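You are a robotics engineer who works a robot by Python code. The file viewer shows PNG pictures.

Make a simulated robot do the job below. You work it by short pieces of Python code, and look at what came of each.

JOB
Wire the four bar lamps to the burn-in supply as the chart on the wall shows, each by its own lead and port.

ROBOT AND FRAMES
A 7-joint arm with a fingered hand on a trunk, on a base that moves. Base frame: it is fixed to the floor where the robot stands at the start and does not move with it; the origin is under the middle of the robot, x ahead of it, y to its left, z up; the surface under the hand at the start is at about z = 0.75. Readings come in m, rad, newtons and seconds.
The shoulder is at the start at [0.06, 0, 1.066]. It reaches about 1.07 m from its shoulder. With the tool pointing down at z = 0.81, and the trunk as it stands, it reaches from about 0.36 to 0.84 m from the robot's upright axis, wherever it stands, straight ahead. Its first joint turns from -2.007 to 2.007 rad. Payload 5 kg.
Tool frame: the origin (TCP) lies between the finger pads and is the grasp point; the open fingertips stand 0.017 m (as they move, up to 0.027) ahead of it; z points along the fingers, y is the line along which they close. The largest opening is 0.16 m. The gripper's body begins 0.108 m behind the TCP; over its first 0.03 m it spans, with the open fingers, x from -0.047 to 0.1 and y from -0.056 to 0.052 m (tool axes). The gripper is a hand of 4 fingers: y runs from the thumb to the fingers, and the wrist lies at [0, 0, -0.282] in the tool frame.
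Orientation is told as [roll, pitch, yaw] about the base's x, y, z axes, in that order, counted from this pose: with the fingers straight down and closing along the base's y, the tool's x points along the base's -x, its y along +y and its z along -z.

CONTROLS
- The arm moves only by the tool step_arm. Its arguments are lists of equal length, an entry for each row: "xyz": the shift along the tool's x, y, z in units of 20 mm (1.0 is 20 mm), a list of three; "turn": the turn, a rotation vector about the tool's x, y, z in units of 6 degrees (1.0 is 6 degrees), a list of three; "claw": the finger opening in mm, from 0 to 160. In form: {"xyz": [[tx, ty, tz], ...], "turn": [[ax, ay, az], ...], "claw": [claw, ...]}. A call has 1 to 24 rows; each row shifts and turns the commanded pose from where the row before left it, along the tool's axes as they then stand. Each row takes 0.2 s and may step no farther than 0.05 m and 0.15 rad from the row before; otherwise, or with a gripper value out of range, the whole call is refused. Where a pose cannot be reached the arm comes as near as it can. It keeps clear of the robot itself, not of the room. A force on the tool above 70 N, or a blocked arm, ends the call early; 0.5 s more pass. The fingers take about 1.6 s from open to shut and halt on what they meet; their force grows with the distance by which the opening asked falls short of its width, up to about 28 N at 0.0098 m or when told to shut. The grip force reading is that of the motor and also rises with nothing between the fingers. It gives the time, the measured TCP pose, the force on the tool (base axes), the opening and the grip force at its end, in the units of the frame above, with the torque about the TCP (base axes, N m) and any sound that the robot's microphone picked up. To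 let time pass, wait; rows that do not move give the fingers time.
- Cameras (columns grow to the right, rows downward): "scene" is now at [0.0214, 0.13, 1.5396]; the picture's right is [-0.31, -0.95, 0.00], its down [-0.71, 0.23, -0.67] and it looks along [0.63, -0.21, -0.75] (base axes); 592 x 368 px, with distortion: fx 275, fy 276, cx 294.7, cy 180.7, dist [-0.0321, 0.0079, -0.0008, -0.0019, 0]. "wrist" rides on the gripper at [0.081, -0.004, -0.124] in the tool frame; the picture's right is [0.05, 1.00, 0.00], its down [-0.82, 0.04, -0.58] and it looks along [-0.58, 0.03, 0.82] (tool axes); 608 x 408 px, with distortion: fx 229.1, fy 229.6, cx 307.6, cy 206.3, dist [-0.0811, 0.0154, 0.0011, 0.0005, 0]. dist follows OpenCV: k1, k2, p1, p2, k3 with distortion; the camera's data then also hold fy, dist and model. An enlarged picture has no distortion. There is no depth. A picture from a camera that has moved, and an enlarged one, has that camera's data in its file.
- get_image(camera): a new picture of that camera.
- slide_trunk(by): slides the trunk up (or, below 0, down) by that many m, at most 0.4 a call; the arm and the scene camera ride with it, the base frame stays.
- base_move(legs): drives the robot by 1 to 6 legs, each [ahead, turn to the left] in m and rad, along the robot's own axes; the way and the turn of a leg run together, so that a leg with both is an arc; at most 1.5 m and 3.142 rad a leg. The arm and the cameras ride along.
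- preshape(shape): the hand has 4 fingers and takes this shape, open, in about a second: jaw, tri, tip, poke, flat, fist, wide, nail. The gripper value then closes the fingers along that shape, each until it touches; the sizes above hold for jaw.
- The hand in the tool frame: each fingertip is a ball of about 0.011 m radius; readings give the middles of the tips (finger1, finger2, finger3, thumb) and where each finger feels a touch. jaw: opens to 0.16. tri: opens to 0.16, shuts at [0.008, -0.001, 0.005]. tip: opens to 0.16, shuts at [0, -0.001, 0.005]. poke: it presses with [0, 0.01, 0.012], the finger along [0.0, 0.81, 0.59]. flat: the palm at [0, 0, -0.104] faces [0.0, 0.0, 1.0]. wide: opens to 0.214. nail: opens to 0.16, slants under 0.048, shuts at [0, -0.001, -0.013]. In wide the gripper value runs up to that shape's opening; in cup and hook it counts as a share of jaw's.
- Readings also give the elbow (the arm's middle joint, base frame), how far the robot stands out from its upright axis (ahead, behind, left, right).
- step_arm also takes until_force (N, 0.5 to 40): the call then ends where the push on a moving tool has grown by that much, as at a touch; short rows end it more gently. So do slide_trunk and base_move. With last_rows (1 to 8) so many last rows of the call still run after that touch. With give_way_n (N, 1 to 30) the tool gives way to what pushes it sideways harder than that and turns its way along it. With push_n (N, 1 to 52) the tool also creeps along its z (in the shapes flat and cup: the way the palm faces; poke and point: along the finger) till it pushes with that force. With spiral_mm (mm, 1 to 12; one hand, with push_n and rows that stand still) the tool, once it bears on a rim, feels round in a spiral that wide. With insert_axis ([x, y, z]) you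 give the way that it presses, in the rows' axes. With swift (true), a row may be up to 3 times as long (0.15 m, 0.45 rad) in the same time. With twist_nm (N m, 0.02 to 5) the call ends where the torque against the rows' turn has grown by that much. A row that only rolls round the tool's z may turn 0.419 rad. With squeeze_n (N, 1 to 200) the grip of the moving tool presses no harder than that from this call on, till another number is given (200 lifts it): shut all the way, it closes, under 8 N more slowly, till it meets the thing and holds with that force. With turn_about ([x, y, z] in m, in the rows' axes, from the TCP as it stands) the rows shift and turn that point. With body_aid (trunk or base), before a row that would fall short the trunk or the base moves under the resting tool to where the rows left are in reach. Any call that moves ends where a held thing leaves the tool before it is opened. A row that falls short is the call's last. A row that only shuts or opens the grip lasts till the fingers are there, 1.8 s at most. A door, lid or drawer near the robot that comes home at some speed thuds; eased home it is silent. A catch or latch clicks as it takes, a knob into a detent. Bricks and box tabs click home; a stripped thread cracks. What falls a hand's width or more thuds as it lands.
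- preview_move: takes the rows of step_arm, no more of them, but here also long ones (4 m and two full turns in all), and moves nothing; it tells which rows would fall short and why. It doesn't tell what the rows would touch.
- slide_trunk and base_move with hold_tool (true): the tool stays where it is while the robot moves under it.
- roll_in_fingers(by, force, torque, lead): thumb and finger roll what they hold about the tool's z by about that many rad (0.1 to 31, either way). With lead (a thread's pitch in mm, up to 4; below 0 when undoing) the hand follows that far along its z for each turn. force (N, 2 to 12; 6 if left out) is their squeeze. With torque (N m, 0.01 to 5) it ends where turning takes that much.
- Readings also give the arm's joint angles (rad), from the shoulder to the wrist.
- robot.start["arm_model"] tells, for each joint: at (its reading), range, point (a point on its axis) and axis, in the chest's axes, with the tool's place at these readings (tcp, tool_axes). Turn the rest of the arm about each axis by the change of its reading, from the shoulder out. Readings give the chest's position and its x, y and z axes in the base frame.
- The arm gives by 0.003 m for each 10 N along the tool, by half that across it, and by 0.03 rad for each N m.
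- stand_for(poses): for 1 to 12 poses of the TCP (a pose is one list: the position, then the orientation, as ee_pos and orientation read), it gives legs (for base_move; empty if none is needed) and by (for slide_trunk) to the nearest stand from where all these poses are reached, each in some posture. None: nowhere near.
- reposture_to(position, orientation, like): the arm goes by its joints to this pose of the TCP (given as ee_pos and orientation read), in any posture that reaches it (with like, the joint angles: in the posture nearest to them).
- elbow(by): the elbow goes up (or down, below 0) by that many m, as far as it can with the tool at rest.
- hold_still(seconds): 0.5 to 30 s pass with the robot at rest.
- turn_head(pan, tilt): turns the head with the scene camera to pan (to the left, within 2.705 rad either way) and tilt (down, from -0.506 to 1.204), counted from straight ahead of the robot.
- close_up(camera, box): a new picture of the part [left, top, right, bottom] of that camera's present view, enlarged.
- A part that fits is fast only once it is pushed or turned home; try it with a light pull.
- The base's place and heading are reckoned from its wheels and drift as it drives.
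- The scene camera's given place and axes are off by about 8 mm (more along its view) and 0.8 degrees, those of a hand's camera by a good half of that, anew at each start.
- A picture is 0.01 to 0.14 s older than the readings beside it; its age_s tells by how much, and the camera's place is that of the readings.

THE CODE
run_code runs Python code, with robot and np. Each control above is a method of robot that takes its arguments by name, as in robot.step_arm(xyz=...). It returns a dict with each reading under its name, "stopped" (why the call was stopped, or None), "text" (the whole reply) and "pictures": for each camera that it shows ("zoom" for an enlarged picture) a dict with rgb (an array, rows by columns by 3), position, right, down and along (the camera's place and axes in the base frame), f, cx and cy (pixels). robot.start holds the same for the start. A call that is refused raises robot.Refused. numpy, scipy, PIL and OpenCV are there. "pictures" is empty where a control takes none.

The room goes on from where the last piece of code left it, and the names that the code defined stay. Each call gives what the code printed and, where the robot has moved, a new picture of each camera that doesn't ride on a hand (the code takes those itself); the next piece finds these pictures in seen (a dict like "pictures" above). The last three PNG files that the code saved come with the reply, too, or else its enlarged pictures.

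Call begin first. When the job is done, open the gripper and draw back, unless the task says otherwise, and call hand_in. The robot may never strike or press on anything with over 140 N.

Request:
begin()

```text
The code runs in /workdir/runs/start0.
time: 0.0
ee_pos: [0.5378, -0.2501, 1.0764]
orientation: [0.0, -0.002, 0.0]
contact_force: [0.5, -0.5, 0.3]
ft_torque: [0.02, 0.04, -0.02]
grip_width: 0.1601
gripper_force: 0.1
shape: jaw
fingertips: [[0.0295, 0.0896, 0.0076], [-0.0001, 0.0902, 0.0067], [-0.0298, 0.09, 0.0068], [-0.0006, -0.0922, 0.0039]]
joint angles: [0.572, 0.295, 0.112, 1.55, -0.487, 1.546, -2.48]
elbow: [0.1855, -0.0764, 1.4263]
trunk travel left (down, up): [-0.675, 0.315]
robot x, y, heading: [-0.0001, 0.0022, 0.002]
stands out: [0.604, 0.302, 0.345, 0.358]
chest position: [-0.0014, 0.0018, 1.0659]
chest axes: [[1.0, 0.0, 0.0], [0.0, 1.0, 0.0], [0.0, 0.0, 1.0]]
head pan, tilt: [-0.314, 0.841]
at 0 s; pictures: scene
```

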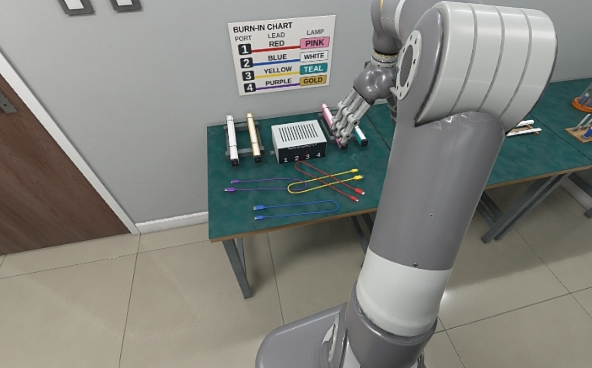

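```python
from PIL import Image
import cv2, json
def save(p,name,scale=1):
    im=Image.fromarray(p['rgb'])
    if scale!=1: im=im.resize((int(im.width*scale),int(im.height*scale)),Image.LANCZOS)
    im.save(name)
print({k:v for k,v in robot.start.items() if k not in('pictures','text')})
r=robot.close_up(camera='scene',box=[215,5,350,105]); save(r['pictures']['zoom'],'a.png')
r=robot.close_up(camera='scene',box=[200,95,390,235]); save(r['pictures']['zoom'],'b.png'); print({k:v for k,v in r['pictures']['zoom'].items() if k!='rgb'}, r['pictures']['zoom']['rgb'].shape)
r=robot.get_image(camera='wrist'); save(r['pictures']['wrist'],'c.png',2); print({k:v for k,v in r['pictures']['wrist'].items() if k!='rgb'})
```

```text
{'stopped': None, 'time': 0.0, 'ee_pos': [0.5378, -0.2501, 1.0764], 'orientation': [0.0, -0.002, 0.0], 'contact_force': [0.5, -0.5, 0.3], 'ft_torque': [0.02, 0.04, -0.02], 'grip_width': 0.1601, 'gripper_force': 0.1, 'shape': 'jaw', 'fingertips': [[0.0295, 0.0896, 0.0076], [-0.0001, 0.0902, 0.0067], [-0.0298, 0.09, 0.0068], [-0.0006, -0.0922, 0.0039]], 'joint angles': [0.572, 0.295, 0.112, 1.55, -0.487, 1.546, -2.48], 'elbow': [0.1855, -0.0764, 1.4263], 'trunk travel left (down, up)': [-0.675, 0.315], 'robot x, y, heading': [-0.0001, 0.0022, 0.002], 'stands out': [0.604, 0.302, 0.345, 0.358], 'chest position': [-0.0014, 0.0018, 1.0659], 'chest axes': [[1.0, 0.0, 0.0], [0.0, 1.0, 0.0], [0.0, 0.0, 1.0]], 'head pan, tilt': [-0.314, 0.841], 'arm_model': {'at': [0.57194, 0.29409, 0.11188, 1.55003, -0.48642, 1.54619, -2.48081], 'range': [[-1.95477, 1.95477], [-0.31416, 2.70526], [-2.56563, 2.56563], [0.03491, 2.56563], [-2.86234, 2.86234], [-2.86234, 2.86234], [-3.00197, 3.00197]], 'point': [[0.06, 0.0, -0.0999], [0.0599, 0.0, 0.0001], [0.0882, -0.0182, 0.1111], [0.1883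, -0.0773, 0.3589], [0.306, -0.1365, 0.3633], [0.5373, -0.2499, 0.2916], [0.5373, -0.2498, 0.2216]], 'axis': [[0.0, 0.0, -1.0], [0.5413, 0.8408, 0.0], [0.2437, -0.1569, 0.9571], [0.448, 0.8935, 0.0324], [0.8651, -0.424, -0.2681], [0.6842, 0.5318, -0.499], [0.001, 0.0009, -1.0]], 'slides': [False, False, False, False, False, False, False], 'tcp': [0.5375, -0.2496, 0.0099], 'tool_axes': [[-1.0, 0.0002, -0.001], [0.0002, 1.0, 0.0009], [0.001, 0.0009, -1.0]]}}
{'position': array([0.0214, 0.13  , 1.5396]), 'right': array([-0.3097, -0.9508,  0.    ]), 'down': array([-0.7091,  0.231 , -0.6662]), 'along': array([ 0.6334, -0.2063, -0.7458]), 'f': 730.2, 'cx': 294.5, 'cy': 228.3, 'age_s': 0.029} (373, 592, 3)
{'position': array([ 0.4565, -0.2531,  1.1987]), 'right': array([-5.190e-02,  9.987e-01,  2.000e-04]), 'down': array([0.8154, 0.0422, 0.5773]), 'along': array([ 0.5765,  0.0301, -0.8164]), 'f': 229.1, 'cx': 307.6, 'cy': 206.3, 'fy': 229.6, 'dist': array([-0.0811,  0.0154,  0.0011,  0.0005,  0.    ]), 'model': 'radial', 'age_s': 0.02}
at 0 s; pictures: a.png, b.png, c.png
```

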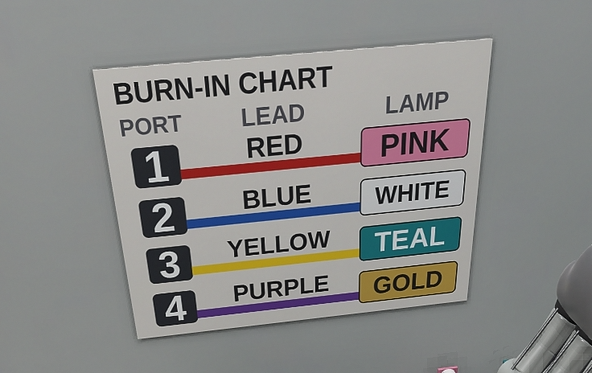

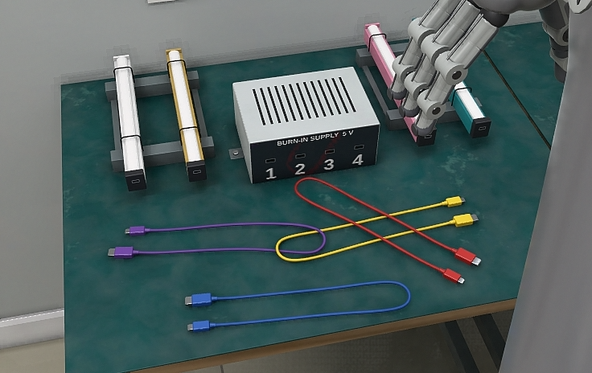

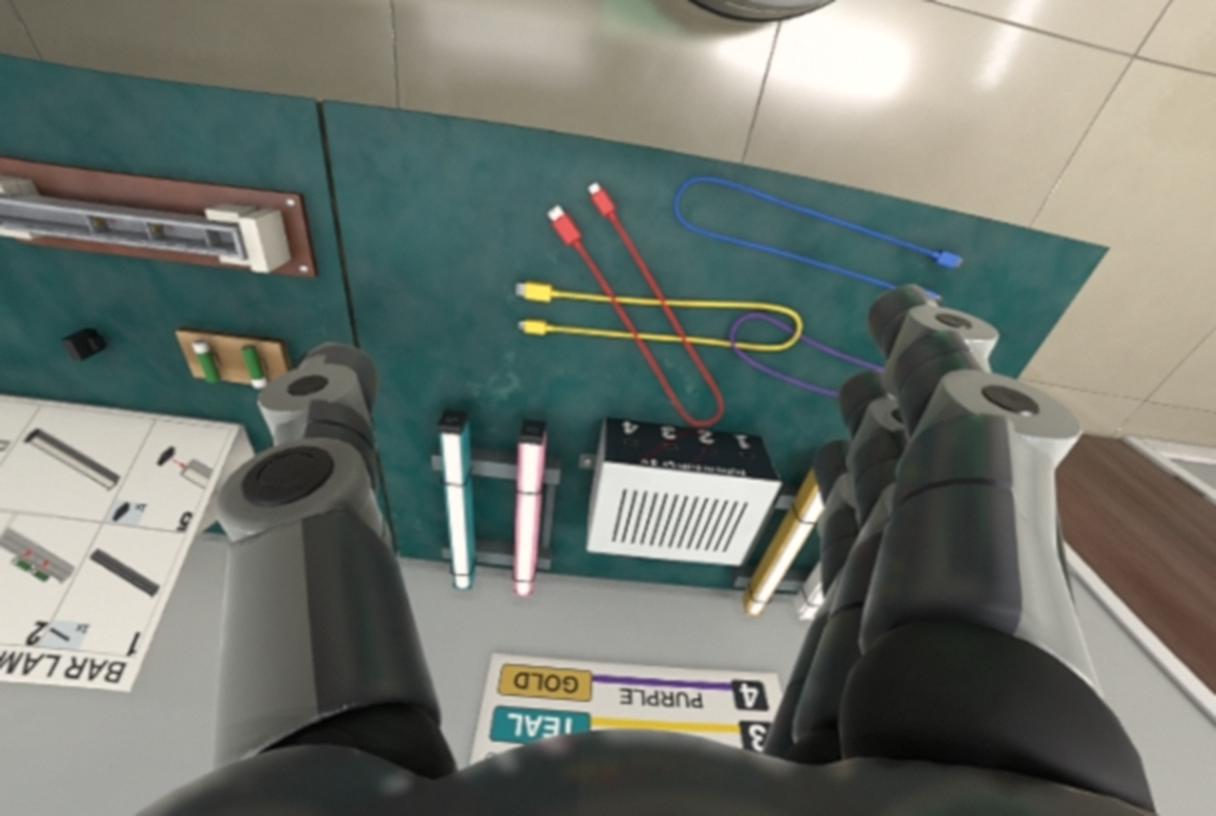

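```python
from scipy.spatial.transform import Rotation as Rot
def ray(p,u,v):
    fx=p['f']; fy=p.get('fy',fx)
    if 'dist' in p:
        K=np.array([[fx,0,p['cx']],[0,fy,p['cy']],[0,0,1.]])
        x,y=cv2.undistortPointsIter(np.array([[[u,v]]],float),K,np.array(p['dist'],float),None,None,(3,50,1e-9))[0,0]
    else:
        x=(u-p['cx'])/fx; y=(v-p['cy'])/fy
    d=np.array(p['right'])*x+np.array(p['down'])*y+np.array(p['along'])
    return np.array(p['position']),d/np.linalg.norm(d)
def onz(p,u,v,z):
    o,d=ray(p,u,v); return o+d*(z-o[2])/d[2]
def proj(p,X):
    X=np.array(X,float)-np.array(p['position'])
    c=np.array([X@p['right'],X@p['down'],X@p['along']])
    x,y=c[0]/c[2],c[1]/c[2]
    if 'dist' in p:
        k1,k2,p1,p2,k3=p['dist']; r2=x*x+y*y; s=1+k1*r2+k2*r2*r2+k3*r2**3
        x,y=x*s+2*p1*x*y+p2*(r2+2*x*x), y*s+p1*(r2+2*y*y)+2*p2*x*y
    return np.array([p['f']*x+p['cx'],p.get('fy',p['f'])*y+p['cy']])
def tri(obs):
    A=np.zeros((3,3));b=np.zeros(3)
    rs=[ray(*o) for o in obs]
    for o,d in rs:
        M=np.eye(3)-np.outer(d,d);A+=M;b+=M@o
    X=np.linalg.solve(A,b)
    return X,[float(np.linalg.norm(np.cross(X-o,d))) for o,d in rs]
def zoom(cam,box,name=None,scale=1):
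    p=robot.close_up(camera=cam,box=[float(b) for b in box])['pictures']['zoom']
    if name: save(p,name,scale)
    return p
S0=robot.get_image(camera='scene')['pictures']['scene']
W0=r['pictures']['wrist']
z1=zoom('scene',[270,120,335,170],'a.png',2)
z2=zoom('scene',[215,135,275,225],'b.png',2)
z3=zoom('scene',[325,130,385,210],'c.png',2)
for n,(u,v) in dict(tl=(208,241),bl=(207,125),red=(360,191),blue=(258,208),sup=(278,164),supr=(325,157)).items(): print(n,onz(S0,u,v,0.75))
```

```text
tl [0.53105246 0.25835806 0.75      ]
bl [1.15313799 0.19566029 0.75      ]
red [ 0.56747631 -0.30452286  0.75      ]
blue [0.6094515  0.07501449 0.75      ]
sup [ 0.79936139 -0.05193162  0.75      ]
supr [ 0.77845081 -0.24962318  0.75      ]
at 0 s; pictures: a.png, b.png, c.png
```

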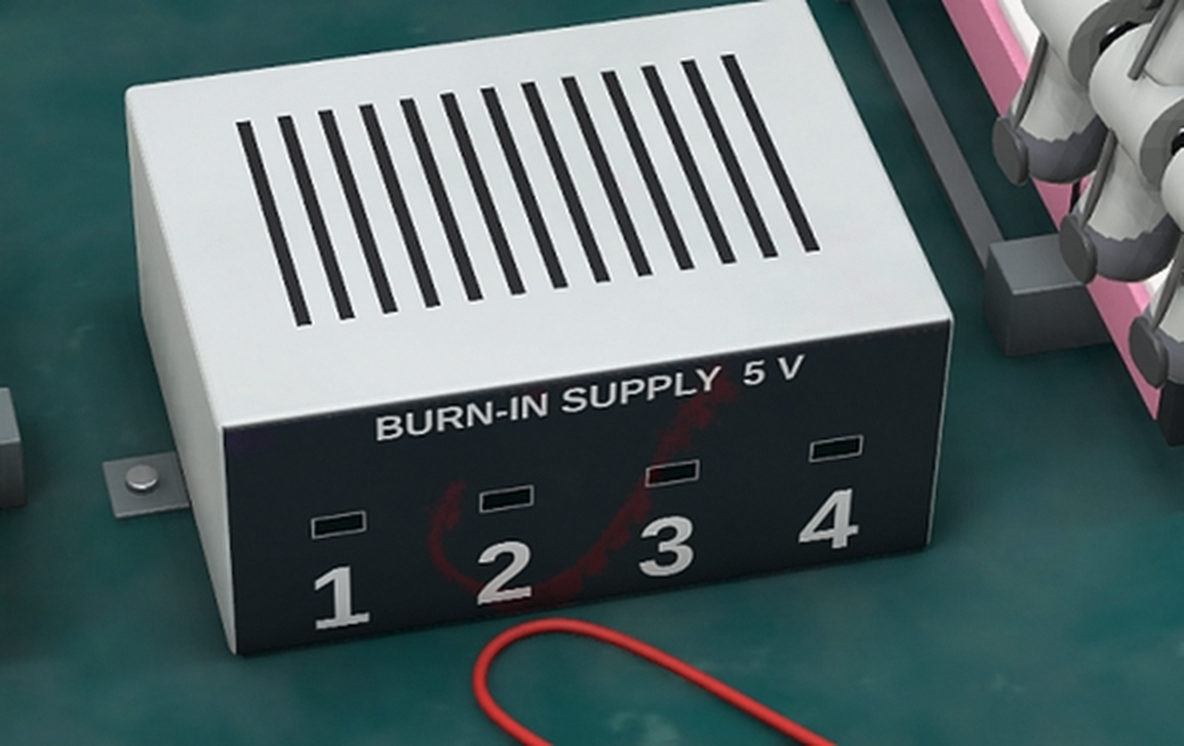

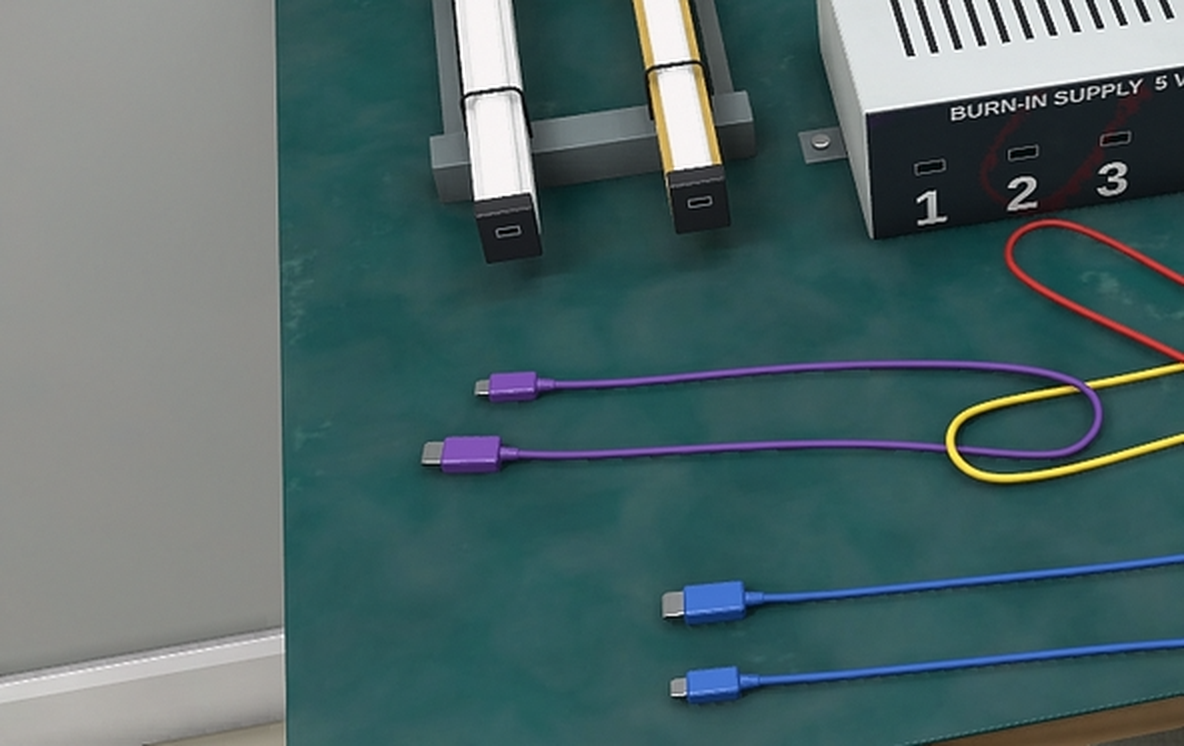

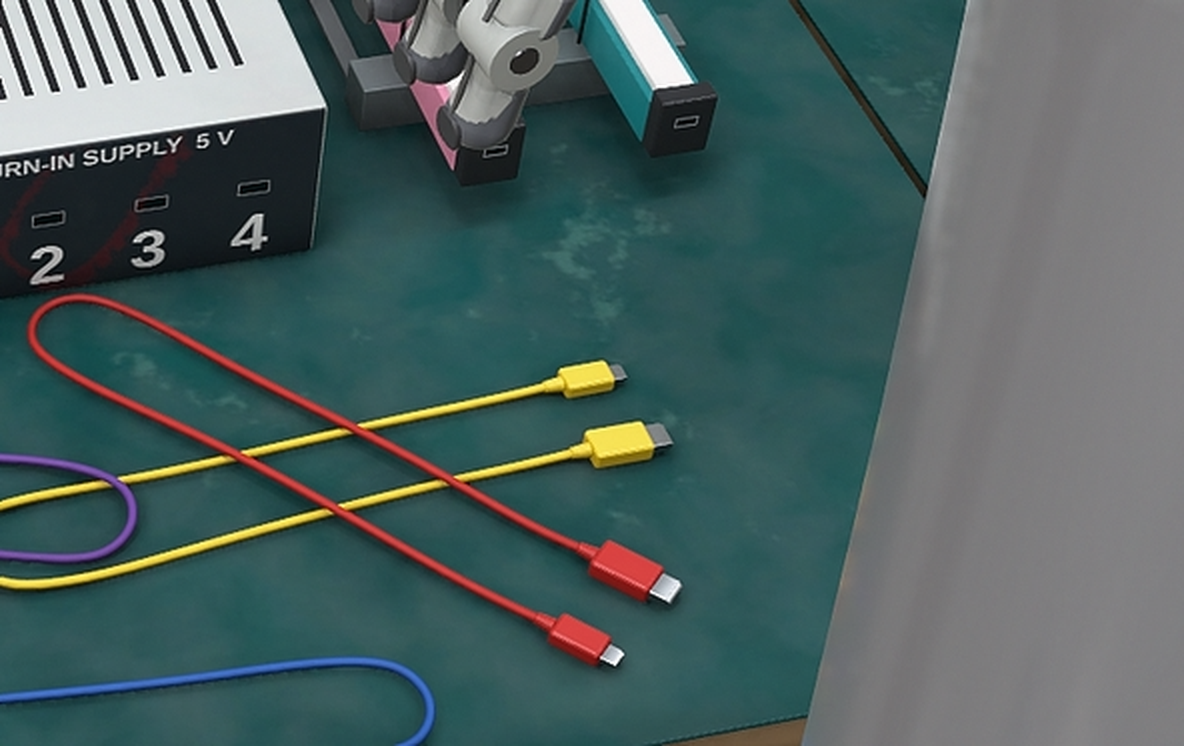

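```python
R0=np.diag([-1.,1,-1])
def o2R(o): return Rot.from_euler('xyz',o).as_matrix()@R0
def R2o(R): return Rot.from_matrix(R@R0).as_euler('xyz')
def mkR(yaw,tilt,roll=0): return o2R([np.radians(roll),-np.radians(tilt),np.radians(yaw)])
ST={}
def upd(r):
    ST['r']=r; ST['p']=np.array(r['ee_pos']); ST['R']=o2R(r['orientation']); return r
def show(r=None):
    r=r or ST['r']
    print('t',r['time'],'p',r['ee_pos'],'o',np.degrees(r['orientation']).round(1),'F',r['contact_force'],'T',r['ft_torque'],'w',r['grip_width'],'gf',r['gripper_force'],'stop',r['stopped'])
def wimg(): return robot.get_image(camera='wrist')['pictures']['wrist']
r=upd(robot.preshape(shape='nail')); print(r['text'])
for c in [60,30,10]:
    r=upd(robot.step_arm(xyz=[[0,0,0]]*2,turn=[[0,0,0]]*2,claw=[c]*2)); print(c,r['grip_width'],r['fingertips'])
r=upd(robot.step_arm(xyz=[[0,0,0]]*2,turn=[[0,0,0]]*2,claw=[20]*2)); print(r['text']); print(r.keys())
save(wimg(),'a.png',2)
zoom('scene',[320,50,420,160],'b.png',2)
```

```text
time: 0.9
ee_pos: [0.5378, -0.2501, 1.0764]
orientation: [0.0, -0.002, 0.0]
contact_force: [0.2, -0.2, -0.3]
ft_torque: [0.02, -0.02, 0.04]
grip_width: 0.1601
gripper_force: 0.1
shape: nail
fingertips: [[0.03, 0.1232, -0.0142], [-0.0001, 0.0902, 0.0067], [-0.0293, 0.1227, -0.0143], [-0.0004, -0.0937, 0.0039]]
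joint angles: [0.572, 0.295, 0.112, 1.55, -0.487, 1.546, -2.482]
elbow: [0.1855, -0.0764, 1.4263]
trunk travel left (down, up): [-0.675, 0.315]
robot x, y, heading: [-0.0001, 0.0022, 0.002]
stands out: [0.604, 0.302, 0.345, 0.358]
chest position: [-0.0014, 0.0018, 1.0659]
chest axes: [[1.0, 0.0, -0.0001], [0.0, 1.0, 0.0], [0.0001, 0.0, 1.0]]
head pan, tilt: [-0.314, 0.841]
60 0.0593 [[0.0301, 0.1238, -0.0139], [0.0001, 0.0389, -0.0038], [-0.0297, 0.1242, -0.014], [-0.0009, -0.0419, -0.0044]]
30 0.03 [[0.0301, 0.1238, -0.0139], [-0.0003, 0.0256, -0.0122], [-0.0304, 0.1226, -0.0121], [-0.0001, -0.0279, -0.013]]
10 0.01 [[0.0301, 0.1238, -0.0139], [0.0003, 0.014, -0.0123], [-0.0304, 0.1226, -0.0121], [-0.0001, -0.0184, -0.0144]]
time: 8.0
ee_pos: [0.5378, -0.2501, 1.0764]
orientation: [0.0, -0.002, 0.0]
contact_force: [-0.3, -0.2, -0.3]
mean force: [0.17, -0.02, 0.01]
ft_torque: [0.03, -0.02, 0.0]
grip_width: 0.0195
gripper_force: 0.0
shape: nail
fingertips: [[0.0302, 0.1227, -0.0129], [-0.0003, 0.0201, -0.0121], [-0.0305, 0.1217, -0.0128], [-0.0003, -0.0228, -0.013]]
joint angles: [0.572, 0.295, 0.112, 1.55, -0.487, 1.546, -2.48]
elbow: [0.1855, -0.0764, 1.4263]
joints allow a turn about the tool's z of: [6.283, -0.524]
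trunk travel left (down, up): [-0.675, 0.315]
robot x, y, heading: [-0.0001, 0.0022, 0.002]
stands out: [0.604, 0.302, 0.345, 0.345]
chest position: [-0.0014, 0.0018, 1.0659]
chest axes: [[1.0, 0.0, -0.0001], [0.0, 1.0, 0.0], [0.0001, 0.0, 1.0]]
head pan, tilt: [-0.314, 0.841]
dict_keys(['stopped', 'text', 'time', 'ee_pos', 'orientation', 'contact_force', 'mean force', 'ft_torque', 'grip_width', 'gripper_force', 'shape', 'fingertips', 'joint angles', 'elbow', "joints allow a turn about the tool's z of", 'trunk travel left (down, up)', 'robot x, y, heading', 'stands out', 'chest position', 'chest axes', 'head pan, tilt', 'pictures'])
at 8 s; pictures: scene, a.png, b.png
```

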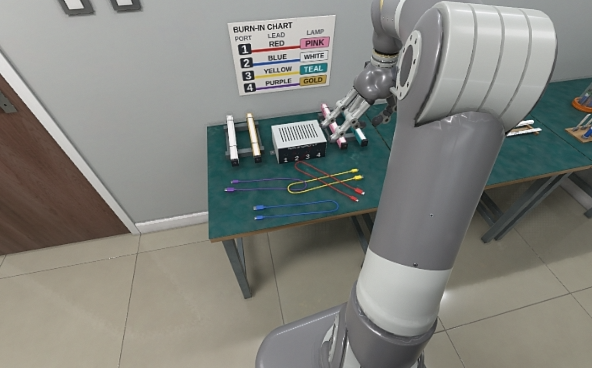

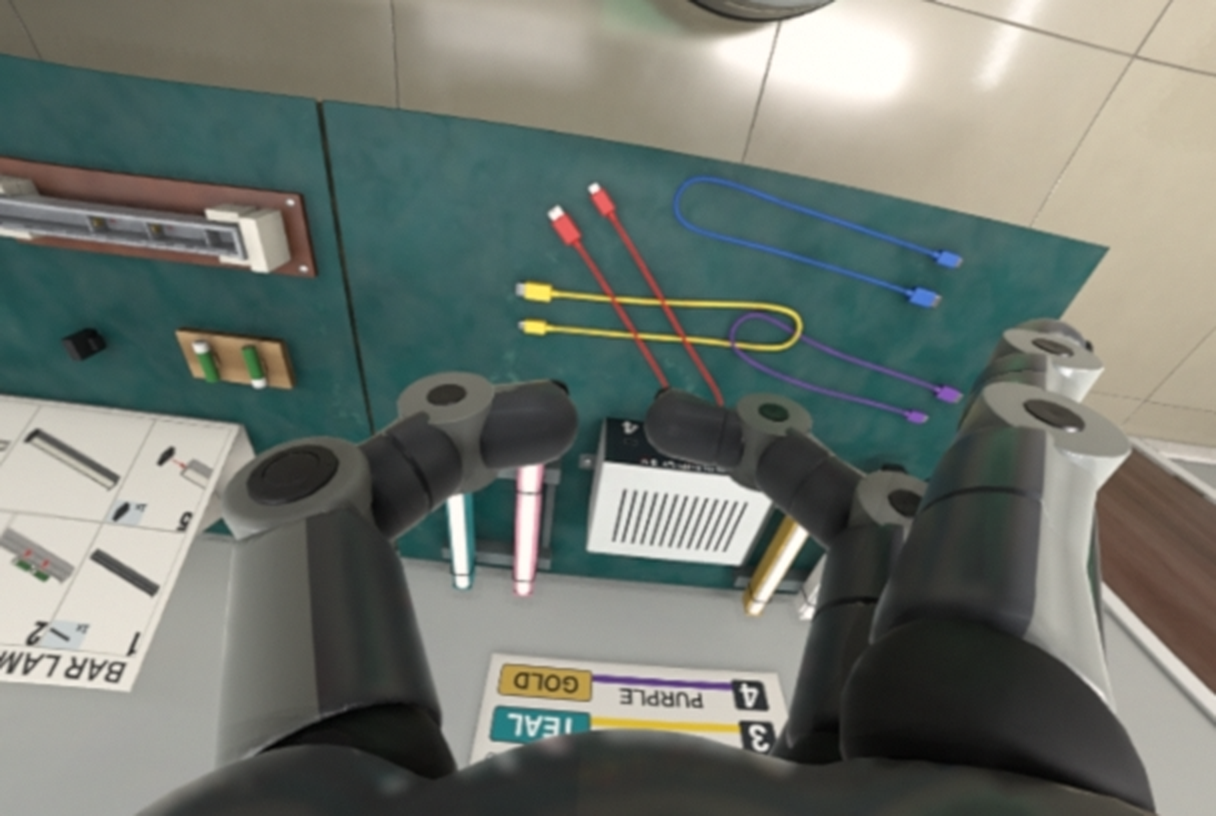

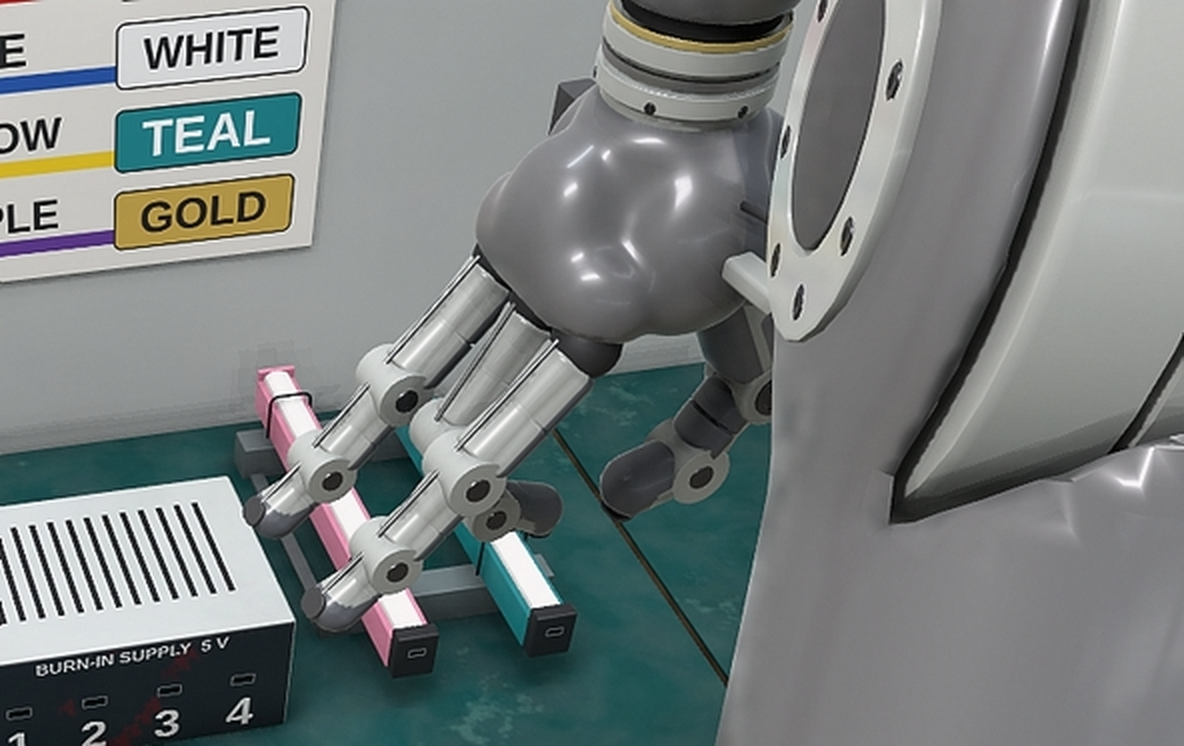

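```python
r=upd(robot.base_move(legs=[[0,-0.105],[0.09,0]])); print(r['text'])
def rows_to(p0,Ra,p1,Rb,step=0.03,astep=0.12,nmin=1):
    rv=Rot.from_matrix(Ra.T@Rb).as_rotvec()
    n=int(max(nmin,np.ceil(np.linalg.norm(p1-p0)/step),np.ceil(np.linalg.norm(rv)/astep)))
    xyz=[];turn=[];Rc=Ra.copy();dR=Rot.from_rotvec(rv/n).as_matrix()
    for i in range(n):
        xyz.append((Rc.T@(p1-p0)/n/0.02).tolist()); turn.append((rv/n/np.radians(6)).tolist()); Rc=Rc@dR
    return xyz,turn
CL={'c':20}
def goto(p,R=None,claw=None,step=0.03,astep=0.12,nmin=1,**kw):
    p=np.array(p,float); R=ST['R'] if R is None else R
    if claw is not None: CL['c']=claw
    xyz,turn=rows_to(ST['p'],ST['R'],p,R,step,astep,nmin)
    for i in range(0,len(xyz),24):
        r=upd(robot.step_arm(xyz=xyz[i:i+24],turn=turn[i:i+24],claw=[CL['c']]*len(xyz[i:i+24]),**kw))
        if r['stopped']: print('STOP',r['stopped']); break
    return r
def err(p,R):
    return ((ST['p']-p)*1000).round(1), np.degrees(Rot.from_matrix(ST['R']@R.T).as_rotvec()).round(2)
def prev(p,R):
    xyz,turn=rows_to(ST['p'],ST['R'],np.array(p,float),R,0.1,0.3)
    return robot.preview_move(xyz=xyz,turn=turn,claw=[CL['c']]*len(xyz))['text']
for p,R in [([0.66,-0.13,0.95],mkR(-6,20)),([0.66,-0.13,0.86],mkR(-6,30))]:
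    print(prev(p,R))
```

```text
time: 10.0
ee_pos: [0.5991, -0.3136, 1.0755]
orientation: [0.0, -0.002, -0.104]
contact_force: [-0.7, -0.3, -0.3]
ft_torque: [0.0, 0.01, -0.01]
grip_width: 0.02
gripper_force: 0.1
shape: nail
fingertips: [[0.0289, 0.1214, -0.0131], [-0.0003, 0.0201, -0.0121], [-0.0305, 0.1217, -0.0128], [-0.0003, -0.0228, -0.013]]
joint angles: [0.572, 0.295, 0.112, 1.55, -0.487, 1.546, -2.482]
elbow: [0.269, -0.1036, 1.4231]
trunk travel left (down, up): [-0.675, 0.315]
robot x, y, heading: [0.0868, -0.01, -0.105]
stands out: [0.604, 0.302, 0.345, 0.345]
chest position: [0.0893, -0.01, 1.0656]
chest axes: [[0.9945, -0.1044, 0.0002], [0.1044, 0.9945, 0.0], [-0.0002, 0.0, 1.0]]
head pan, tilt: [-0.314, 0.841]
every row is in reach
fingertips at the last pose, as now bent (base frame): [[0.64, -0.006, 0.952], [0.658, -0.11, 0.962], [0.696, -0.012, 0.973], [0.652, -0.153, 0.963]]
every row is in reach
fingertips at the last pose, as now bent (base frame): [[0.64, -0.006, 0.857], [0.656, -0.11, 0.871], [0.692, -0.011, 0.887], [0.65, -0.152, 0.872]]
at 10 s; pictures: scene
```

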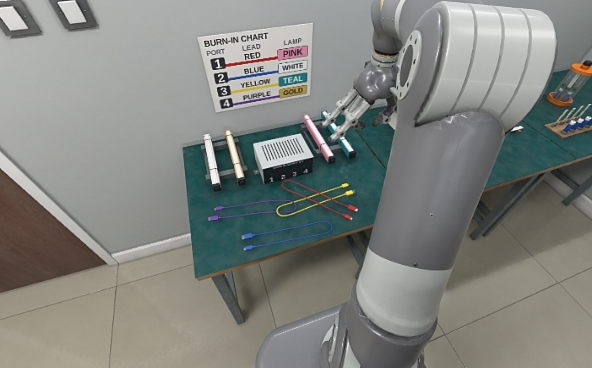

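```python
V={}
def snap(name,box=None):
    r=upd(robot.hold_still(seconds=0.5))
    p=wimg(); p['tp']=ST['p'].copy(); p['tR']=ST['R'].copy(); V[name]=p; return p
goto([0.66,-0.13,0.93],mkR(-6,20),claw=110); show(); print(ST['r']['joint angles'])
p=snap('v1'); save(p,'a.png',2); show()
print(p['position'],p['right'],p['down'],p['along'])
print(ST['R'].T@(p['position']-ST['p']),ST['R'].T@p['right'],ST['R'].T@p['down'],ST['R'].T@p['along'])
robot.turn_head(pan=-0.2,tilt=0.85)
```

```text
t 12.2 p [0.6611, -0.1316, 0.9301] o [  0.  -19.8  -6. ] F [0.0, 0.2, -0.5] T [0.02, 0.0, -0.02] w 0.11 gf 0.0 stop None
[0.358, 0.206, 0.232, 2.126, -0.138, 0.545, -1.848]
t 12.7 p [0.6611, -0.1316, 0.9304] o [  0.1 -19.8  -5.9] F [-0.4, -0.4, -0.1] T [0.0, 0.02, 0.0] w 0.11 gf 0.0 stop None
[ 0.542  -0.1247  1.0188] [ 0.0532  0.9984 -0.0152] [ 0.5711 -0.0179  0.8207] [ 0.8191 -0.0524 -0.5712]
[ 0.08213559 -0.00513502 -0.12358947] [ 5.19428273e-02  9.98581723e-01 -5.70788905e-04] [-0.81446901  0.0420717  -0.57870053] [-0.57782668  0.03046487  0.81555394]
at 14 s; pictures: scene, a.png
```

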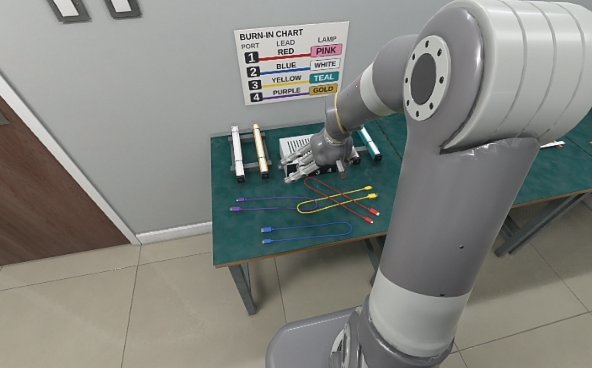

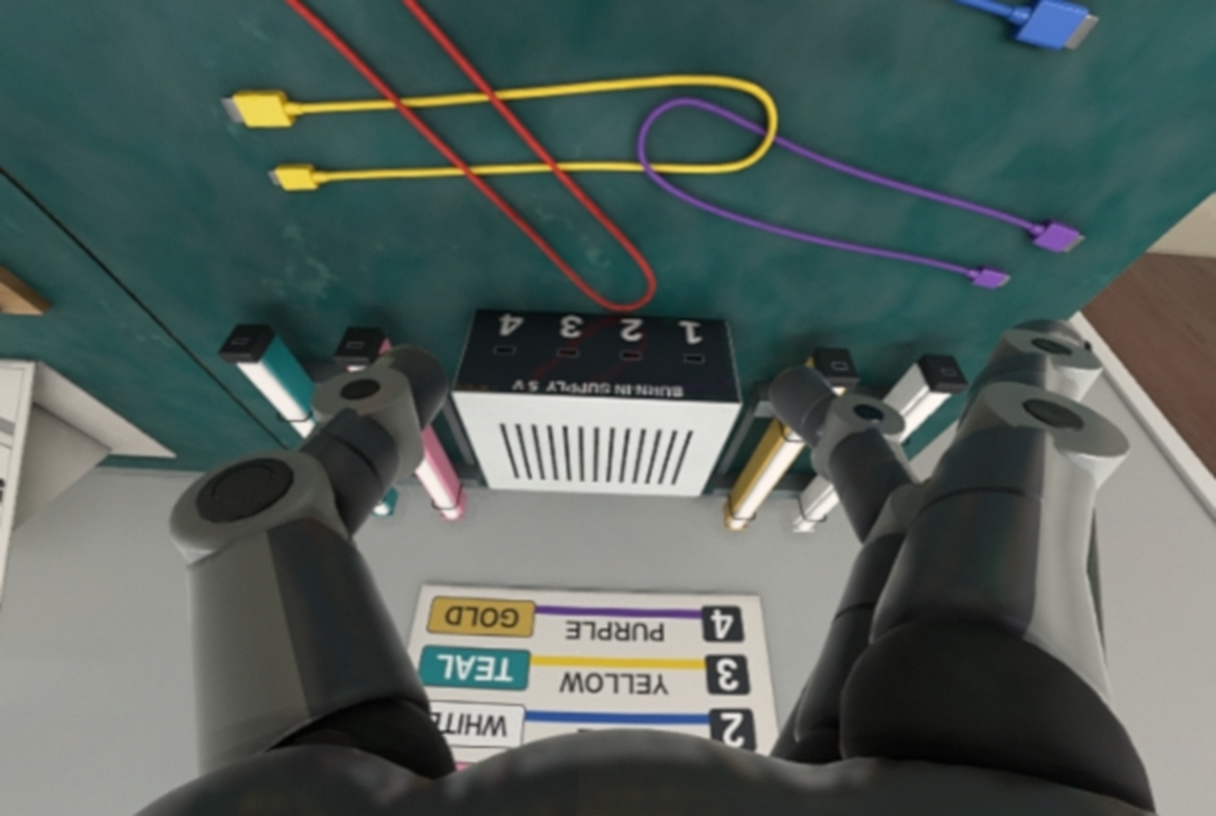

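```python
v1=V['v1']
S1=robot.get_image(camera='scene')['pictures']['scene']
px1=dict(p1=(693,357),p2=(630,355),p3=(567,352),p4=(504,350),white=(944,373),gold=(838,366),pink=(356,346),teal=(241,343))
zs={'p1':(z1,(338,524)),'p2':(z1,(506,498)),'p3':(z1,(672,472)),'p4':(z1,(836,448)),'white':(z2,(508,232)),'gold':(z2,(699,202)),'pink':(z3,(495,152)),'teal':(z3,(686,122))}
P={}
for k,(u,v) in px1.items():
    zz,(a,b)=zs[k]
    X,e=tri([(v1,u/2-.25,v/2-.25),(zz,a/2-.25,b/2-.25)]); P[k]=X; print(k,X.round(4),np.round(e,4))
def wz(X,half=40,name=None,scale=1,base=None):
    base=base or wimg()
    u,v=proj(base,X)
    return zoom('wrist',[max(0,u-half*1.49),max(0,v-half),min(608,u+half*1.49),min(408,v+half)],name,scale)
z=wz((P['p2']+P['p3'])/2,50,'a.png',2,v1); print({k:v for k,v in z.items() if k!='rgb'},z['rgb'].shape)
z=wz((P['white']+P['gold'])/2,34,'b.png',2,v1)
z=wz((P['pink']+P['teal'])/2,34,'c.png',2,v1)
```

```text
p1 [ 0.7978 -0.0846  0.7913] [0.0001 0.0001]
p2 [ 0.7959 -0.1311  0.7894] [0.0001 0.0001]
p3 [ 0.7955 -0.1785  0.7855] [0.0001 0.0001]
p4 [ 0.8083 -0.2326  0.7689] [0.0004 0.0004]
white [0.819  0.1149 0.7908] [0.0016 0.0016]
gold [0.8082 0.0259 0.7925] [0.0008 0.0008]
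pink [ 0.7665 -0.3271  0.799 ] [0.0002 0.0002]
teal [ 0.7593 -0.4165  0.798 ] [0. 0.]
{'position': array([ 0.5421, -0.1248,  1.0188]), 'right': array([ 0.0534,  0.9984, -0.0151]), 'down': array([ 0.5712, -0.0182,  0.8207]), 'along': array([ 0.8191, -0.0525, -0.5712]), 'f': 916.2, 'cx': 340.2, 'cy': 326.9, 'age_s': 0.017} (410, 608, 3)
at 14 s; pictures: a.png, b.png, c.png
```

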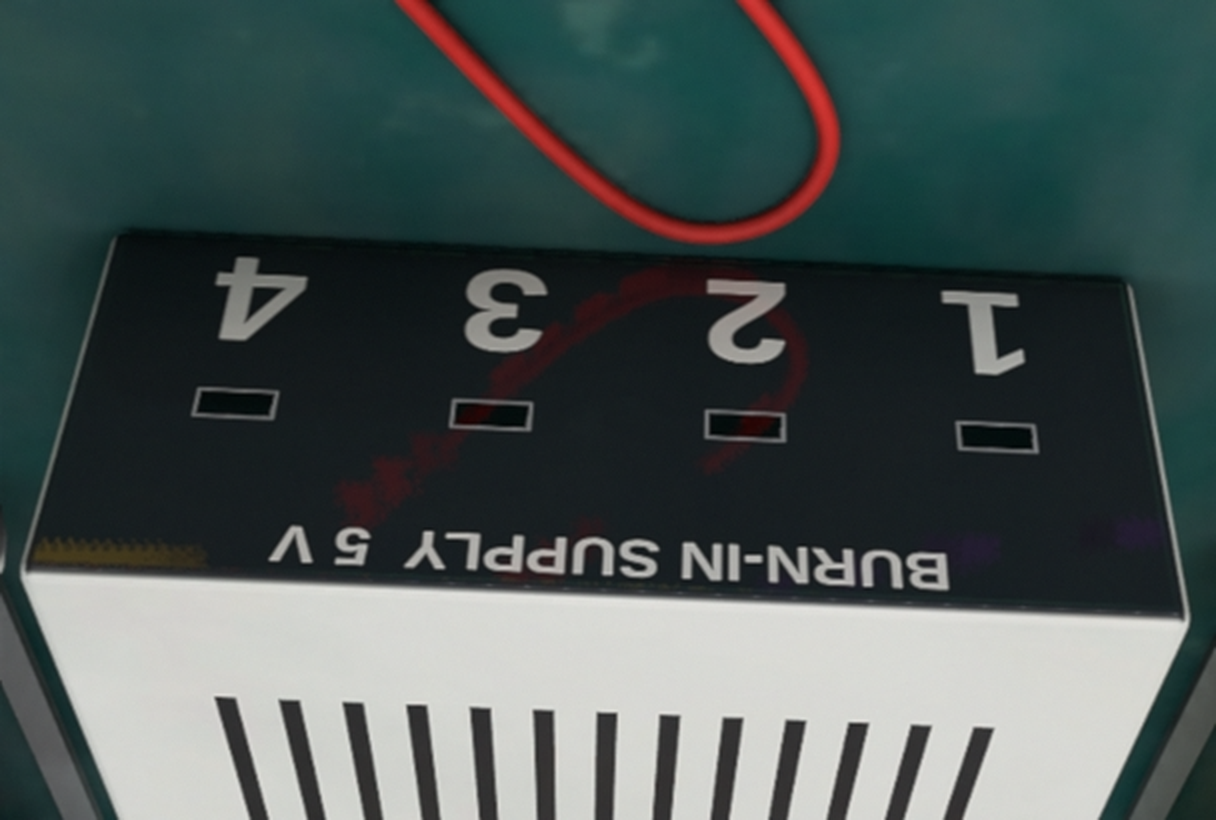

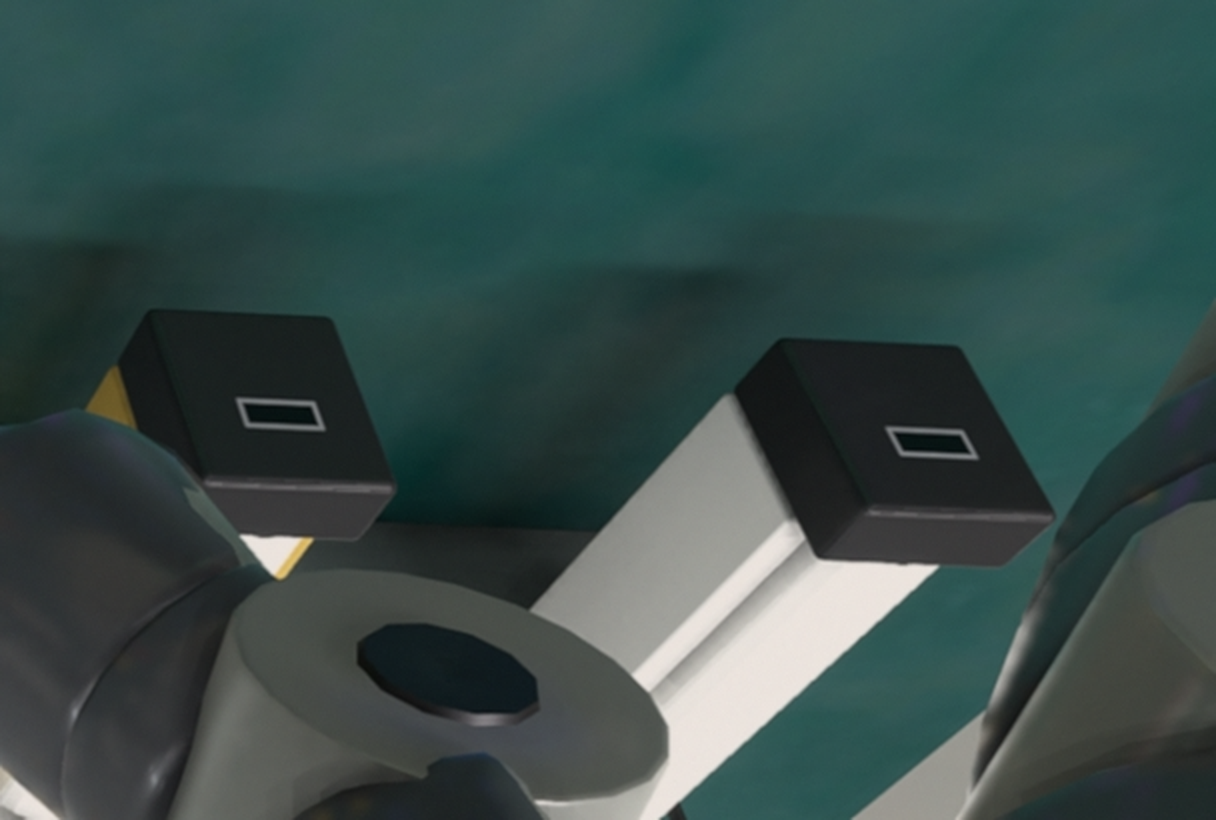

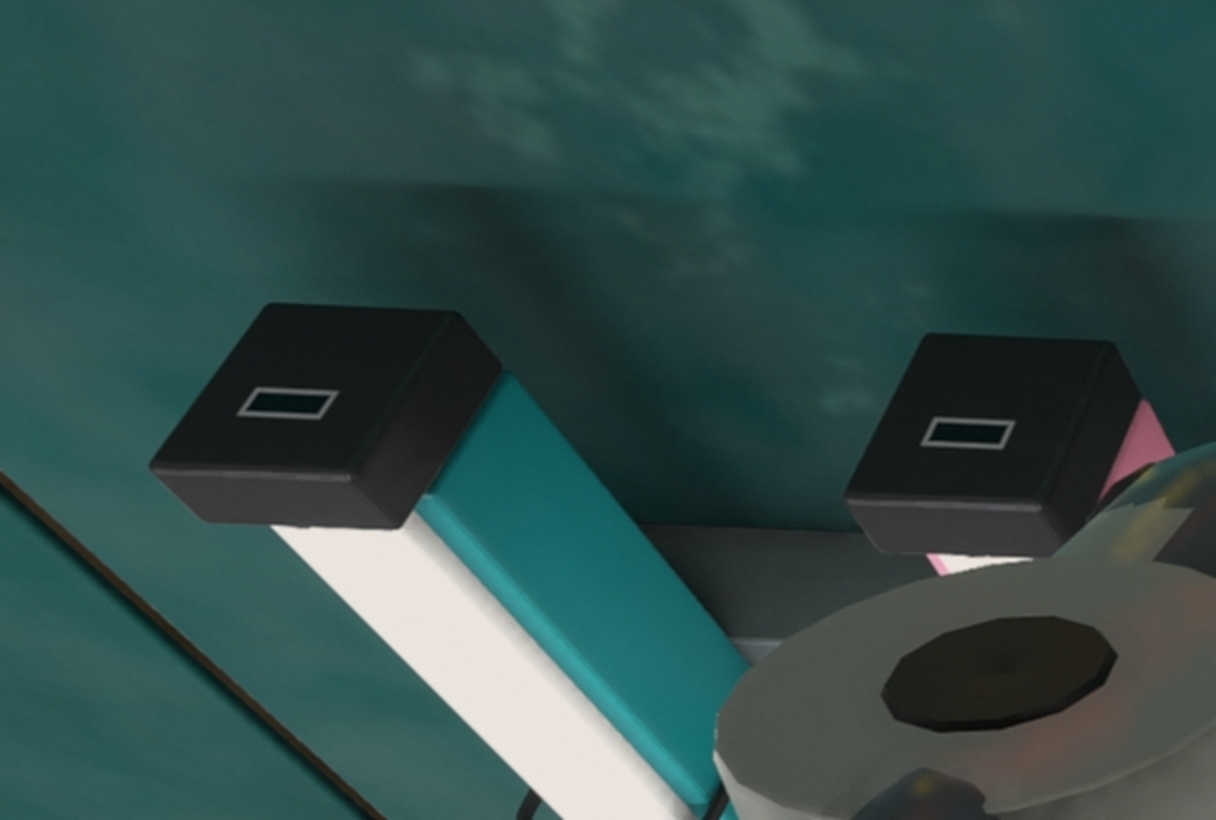

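```python
def detect_port(z,X,maxd=None,dbg=False):
    g=cv2.cvtColor(z['rgb'],cv2.COLOR_RGB2GRAY).astype(np.float32)
    g=cv2.GaussianBlur(g,(0,0),0.8)
    uv=proj(z,X); dist=np.linalg.norm(X-z['position']); mm=z['f']/((X-z['position'])@z['along'])/1000
    best=None
    for th in (80,65,95,55):
        m=(g>th).astype(np.uint8)
        cs,h=cv2.findContours(m,cv2.RETR_CCOMP,cv2.CHAIN_APPROX_NONE)
        if h is None: continue
        for c,hh in zip(cs,h[0]):
            if hh[3]<0: continue
            A=cv2.contourArea(c)/mm**2
            if not(12<A<130): continue
            par=cs[hh[3]]; Ap=cv2.contourArea(par)/mm**2
            if Ap>2.6*A+10: continue
            q=cv2.approxPolyDP(par,0.035*cv2.arcLength(par,True),True)
            if len(q)!=4: continue
            if cv2.contourArea(c)/cv2.contourArea(cv2.convexHull(c))<0.9: continue
            M=cv2.moments(par);M2=cv2.moments(c)
            c0=(np.array([M['m10'],M['m01']])/M['m00']+np.array([M2['m10'],M2['m01']])/M2['m00'])/2
            d=np.linalg.norm(c0-uv)/mm
            if d<(maxd or 15) and (best is None or d<best[0]): best=(d,c0,q[:,0],A,Ap)
        if best: break
    return best
P.update(p1=np.array([0.791,-0.085,0.797]),p2=np.array([0.787,-0.131,0.797]),p3=np.array([0.782,-0.176,0.797]),p4=np.array([0.778,-0.221,0.797]),white=np.array([0.812,0.109,0.797]),gold=np.array([0.803,0.023,0.797]))
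OBS=[]
def observe(tag,keys=None):
    base=snap(tag); out=[]
    for k in (keys or P):
        X=P[k]
        if (X-base['position'])@base['along']<0.05: continue
        u,v=proj(base,X)
        if not(25<u<583 and 25<v<383): continue
        u=np.clip(u,51,557);v=np.clip(v,34,374)
        z=zoom('wrist',[u-50.6,v-34,u+50.6,v+34])
        b=detect_port(z,X)
        if b:
            cam={kk:vv for kk,vv in z.items() if kk!='rgb'}
            OBS.append(dict(tag=tag,k=k,cam=cam,uv=b[1],q=b[2],tp=base['tp'],tR=base['tR'])); out.append((k,round(b[0],1)))
    print(tag,out)
observe('v1')
views=[([0.66,-0.02,0.90],(-6,25,0)),([0.70,0.06,0.88],(-6,10,0)),([0.66,0.06,0.86],(-25,30,0)),([0.68,-0.15,0.85],(-6,30,0)),([0.70,-0.15,0.88],(-6,0,0))]
for i,(p,o) in enumerate(views):
    goto(p,mkR(*o),claw=160); observe('c%d'%i)
save(wimg(),'a.png',2)
```

```text
v1 [('p1', np.float64(1.7)), ('p2', np.float64(1.7)), ('p3', np.float64(1.9)), ('p4', np.float64(1.5)), ('white', np.float64(3.9)), ('gold', np.float64(1.7)), ('pink', np.float64(0.7)), ('teal', np.float64(1.0))]
c0 [('p1', np.float64(2.7)), ('p2', np.float64(3.5)), ('p3', np.float64(3.8)), ('white', np.float64(4.8)), ('gold', np.float64(2.8)), ('pink', np.float64(2.3)), ('teal', np.float64(1.5))]
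c1 [('p1', np.float64(3.3)), ('p4', np.float64(3.9)), ('white', np.float64(4.8)), ('gold', np.float64(3.0))]
c2 [('p1', np.float64(4.0)), ('p2', np.float64(4.3)), ('p3', np.float64(4.5)), ('white', np.float64(7.4)), ('gold', np.float64(4.7)), ('teal', np.float64(1.7))]
c3 [('p1', np.float64(0.6)), ('p2', np.float64(1.3)), ('p3', np.float64(1.7)), ('p4', np.float64(1.7)), ('teal', np.float64(1.3))]
c4 [('p1', np.float64(1.7)), ('p2', np.float64(1.7)), ('p3', np.float64(2.0)), ('p4', np.float64(1.6)), ('teal', np.float64(1.4))]
at 24 s; pictures: scene, a.png
```

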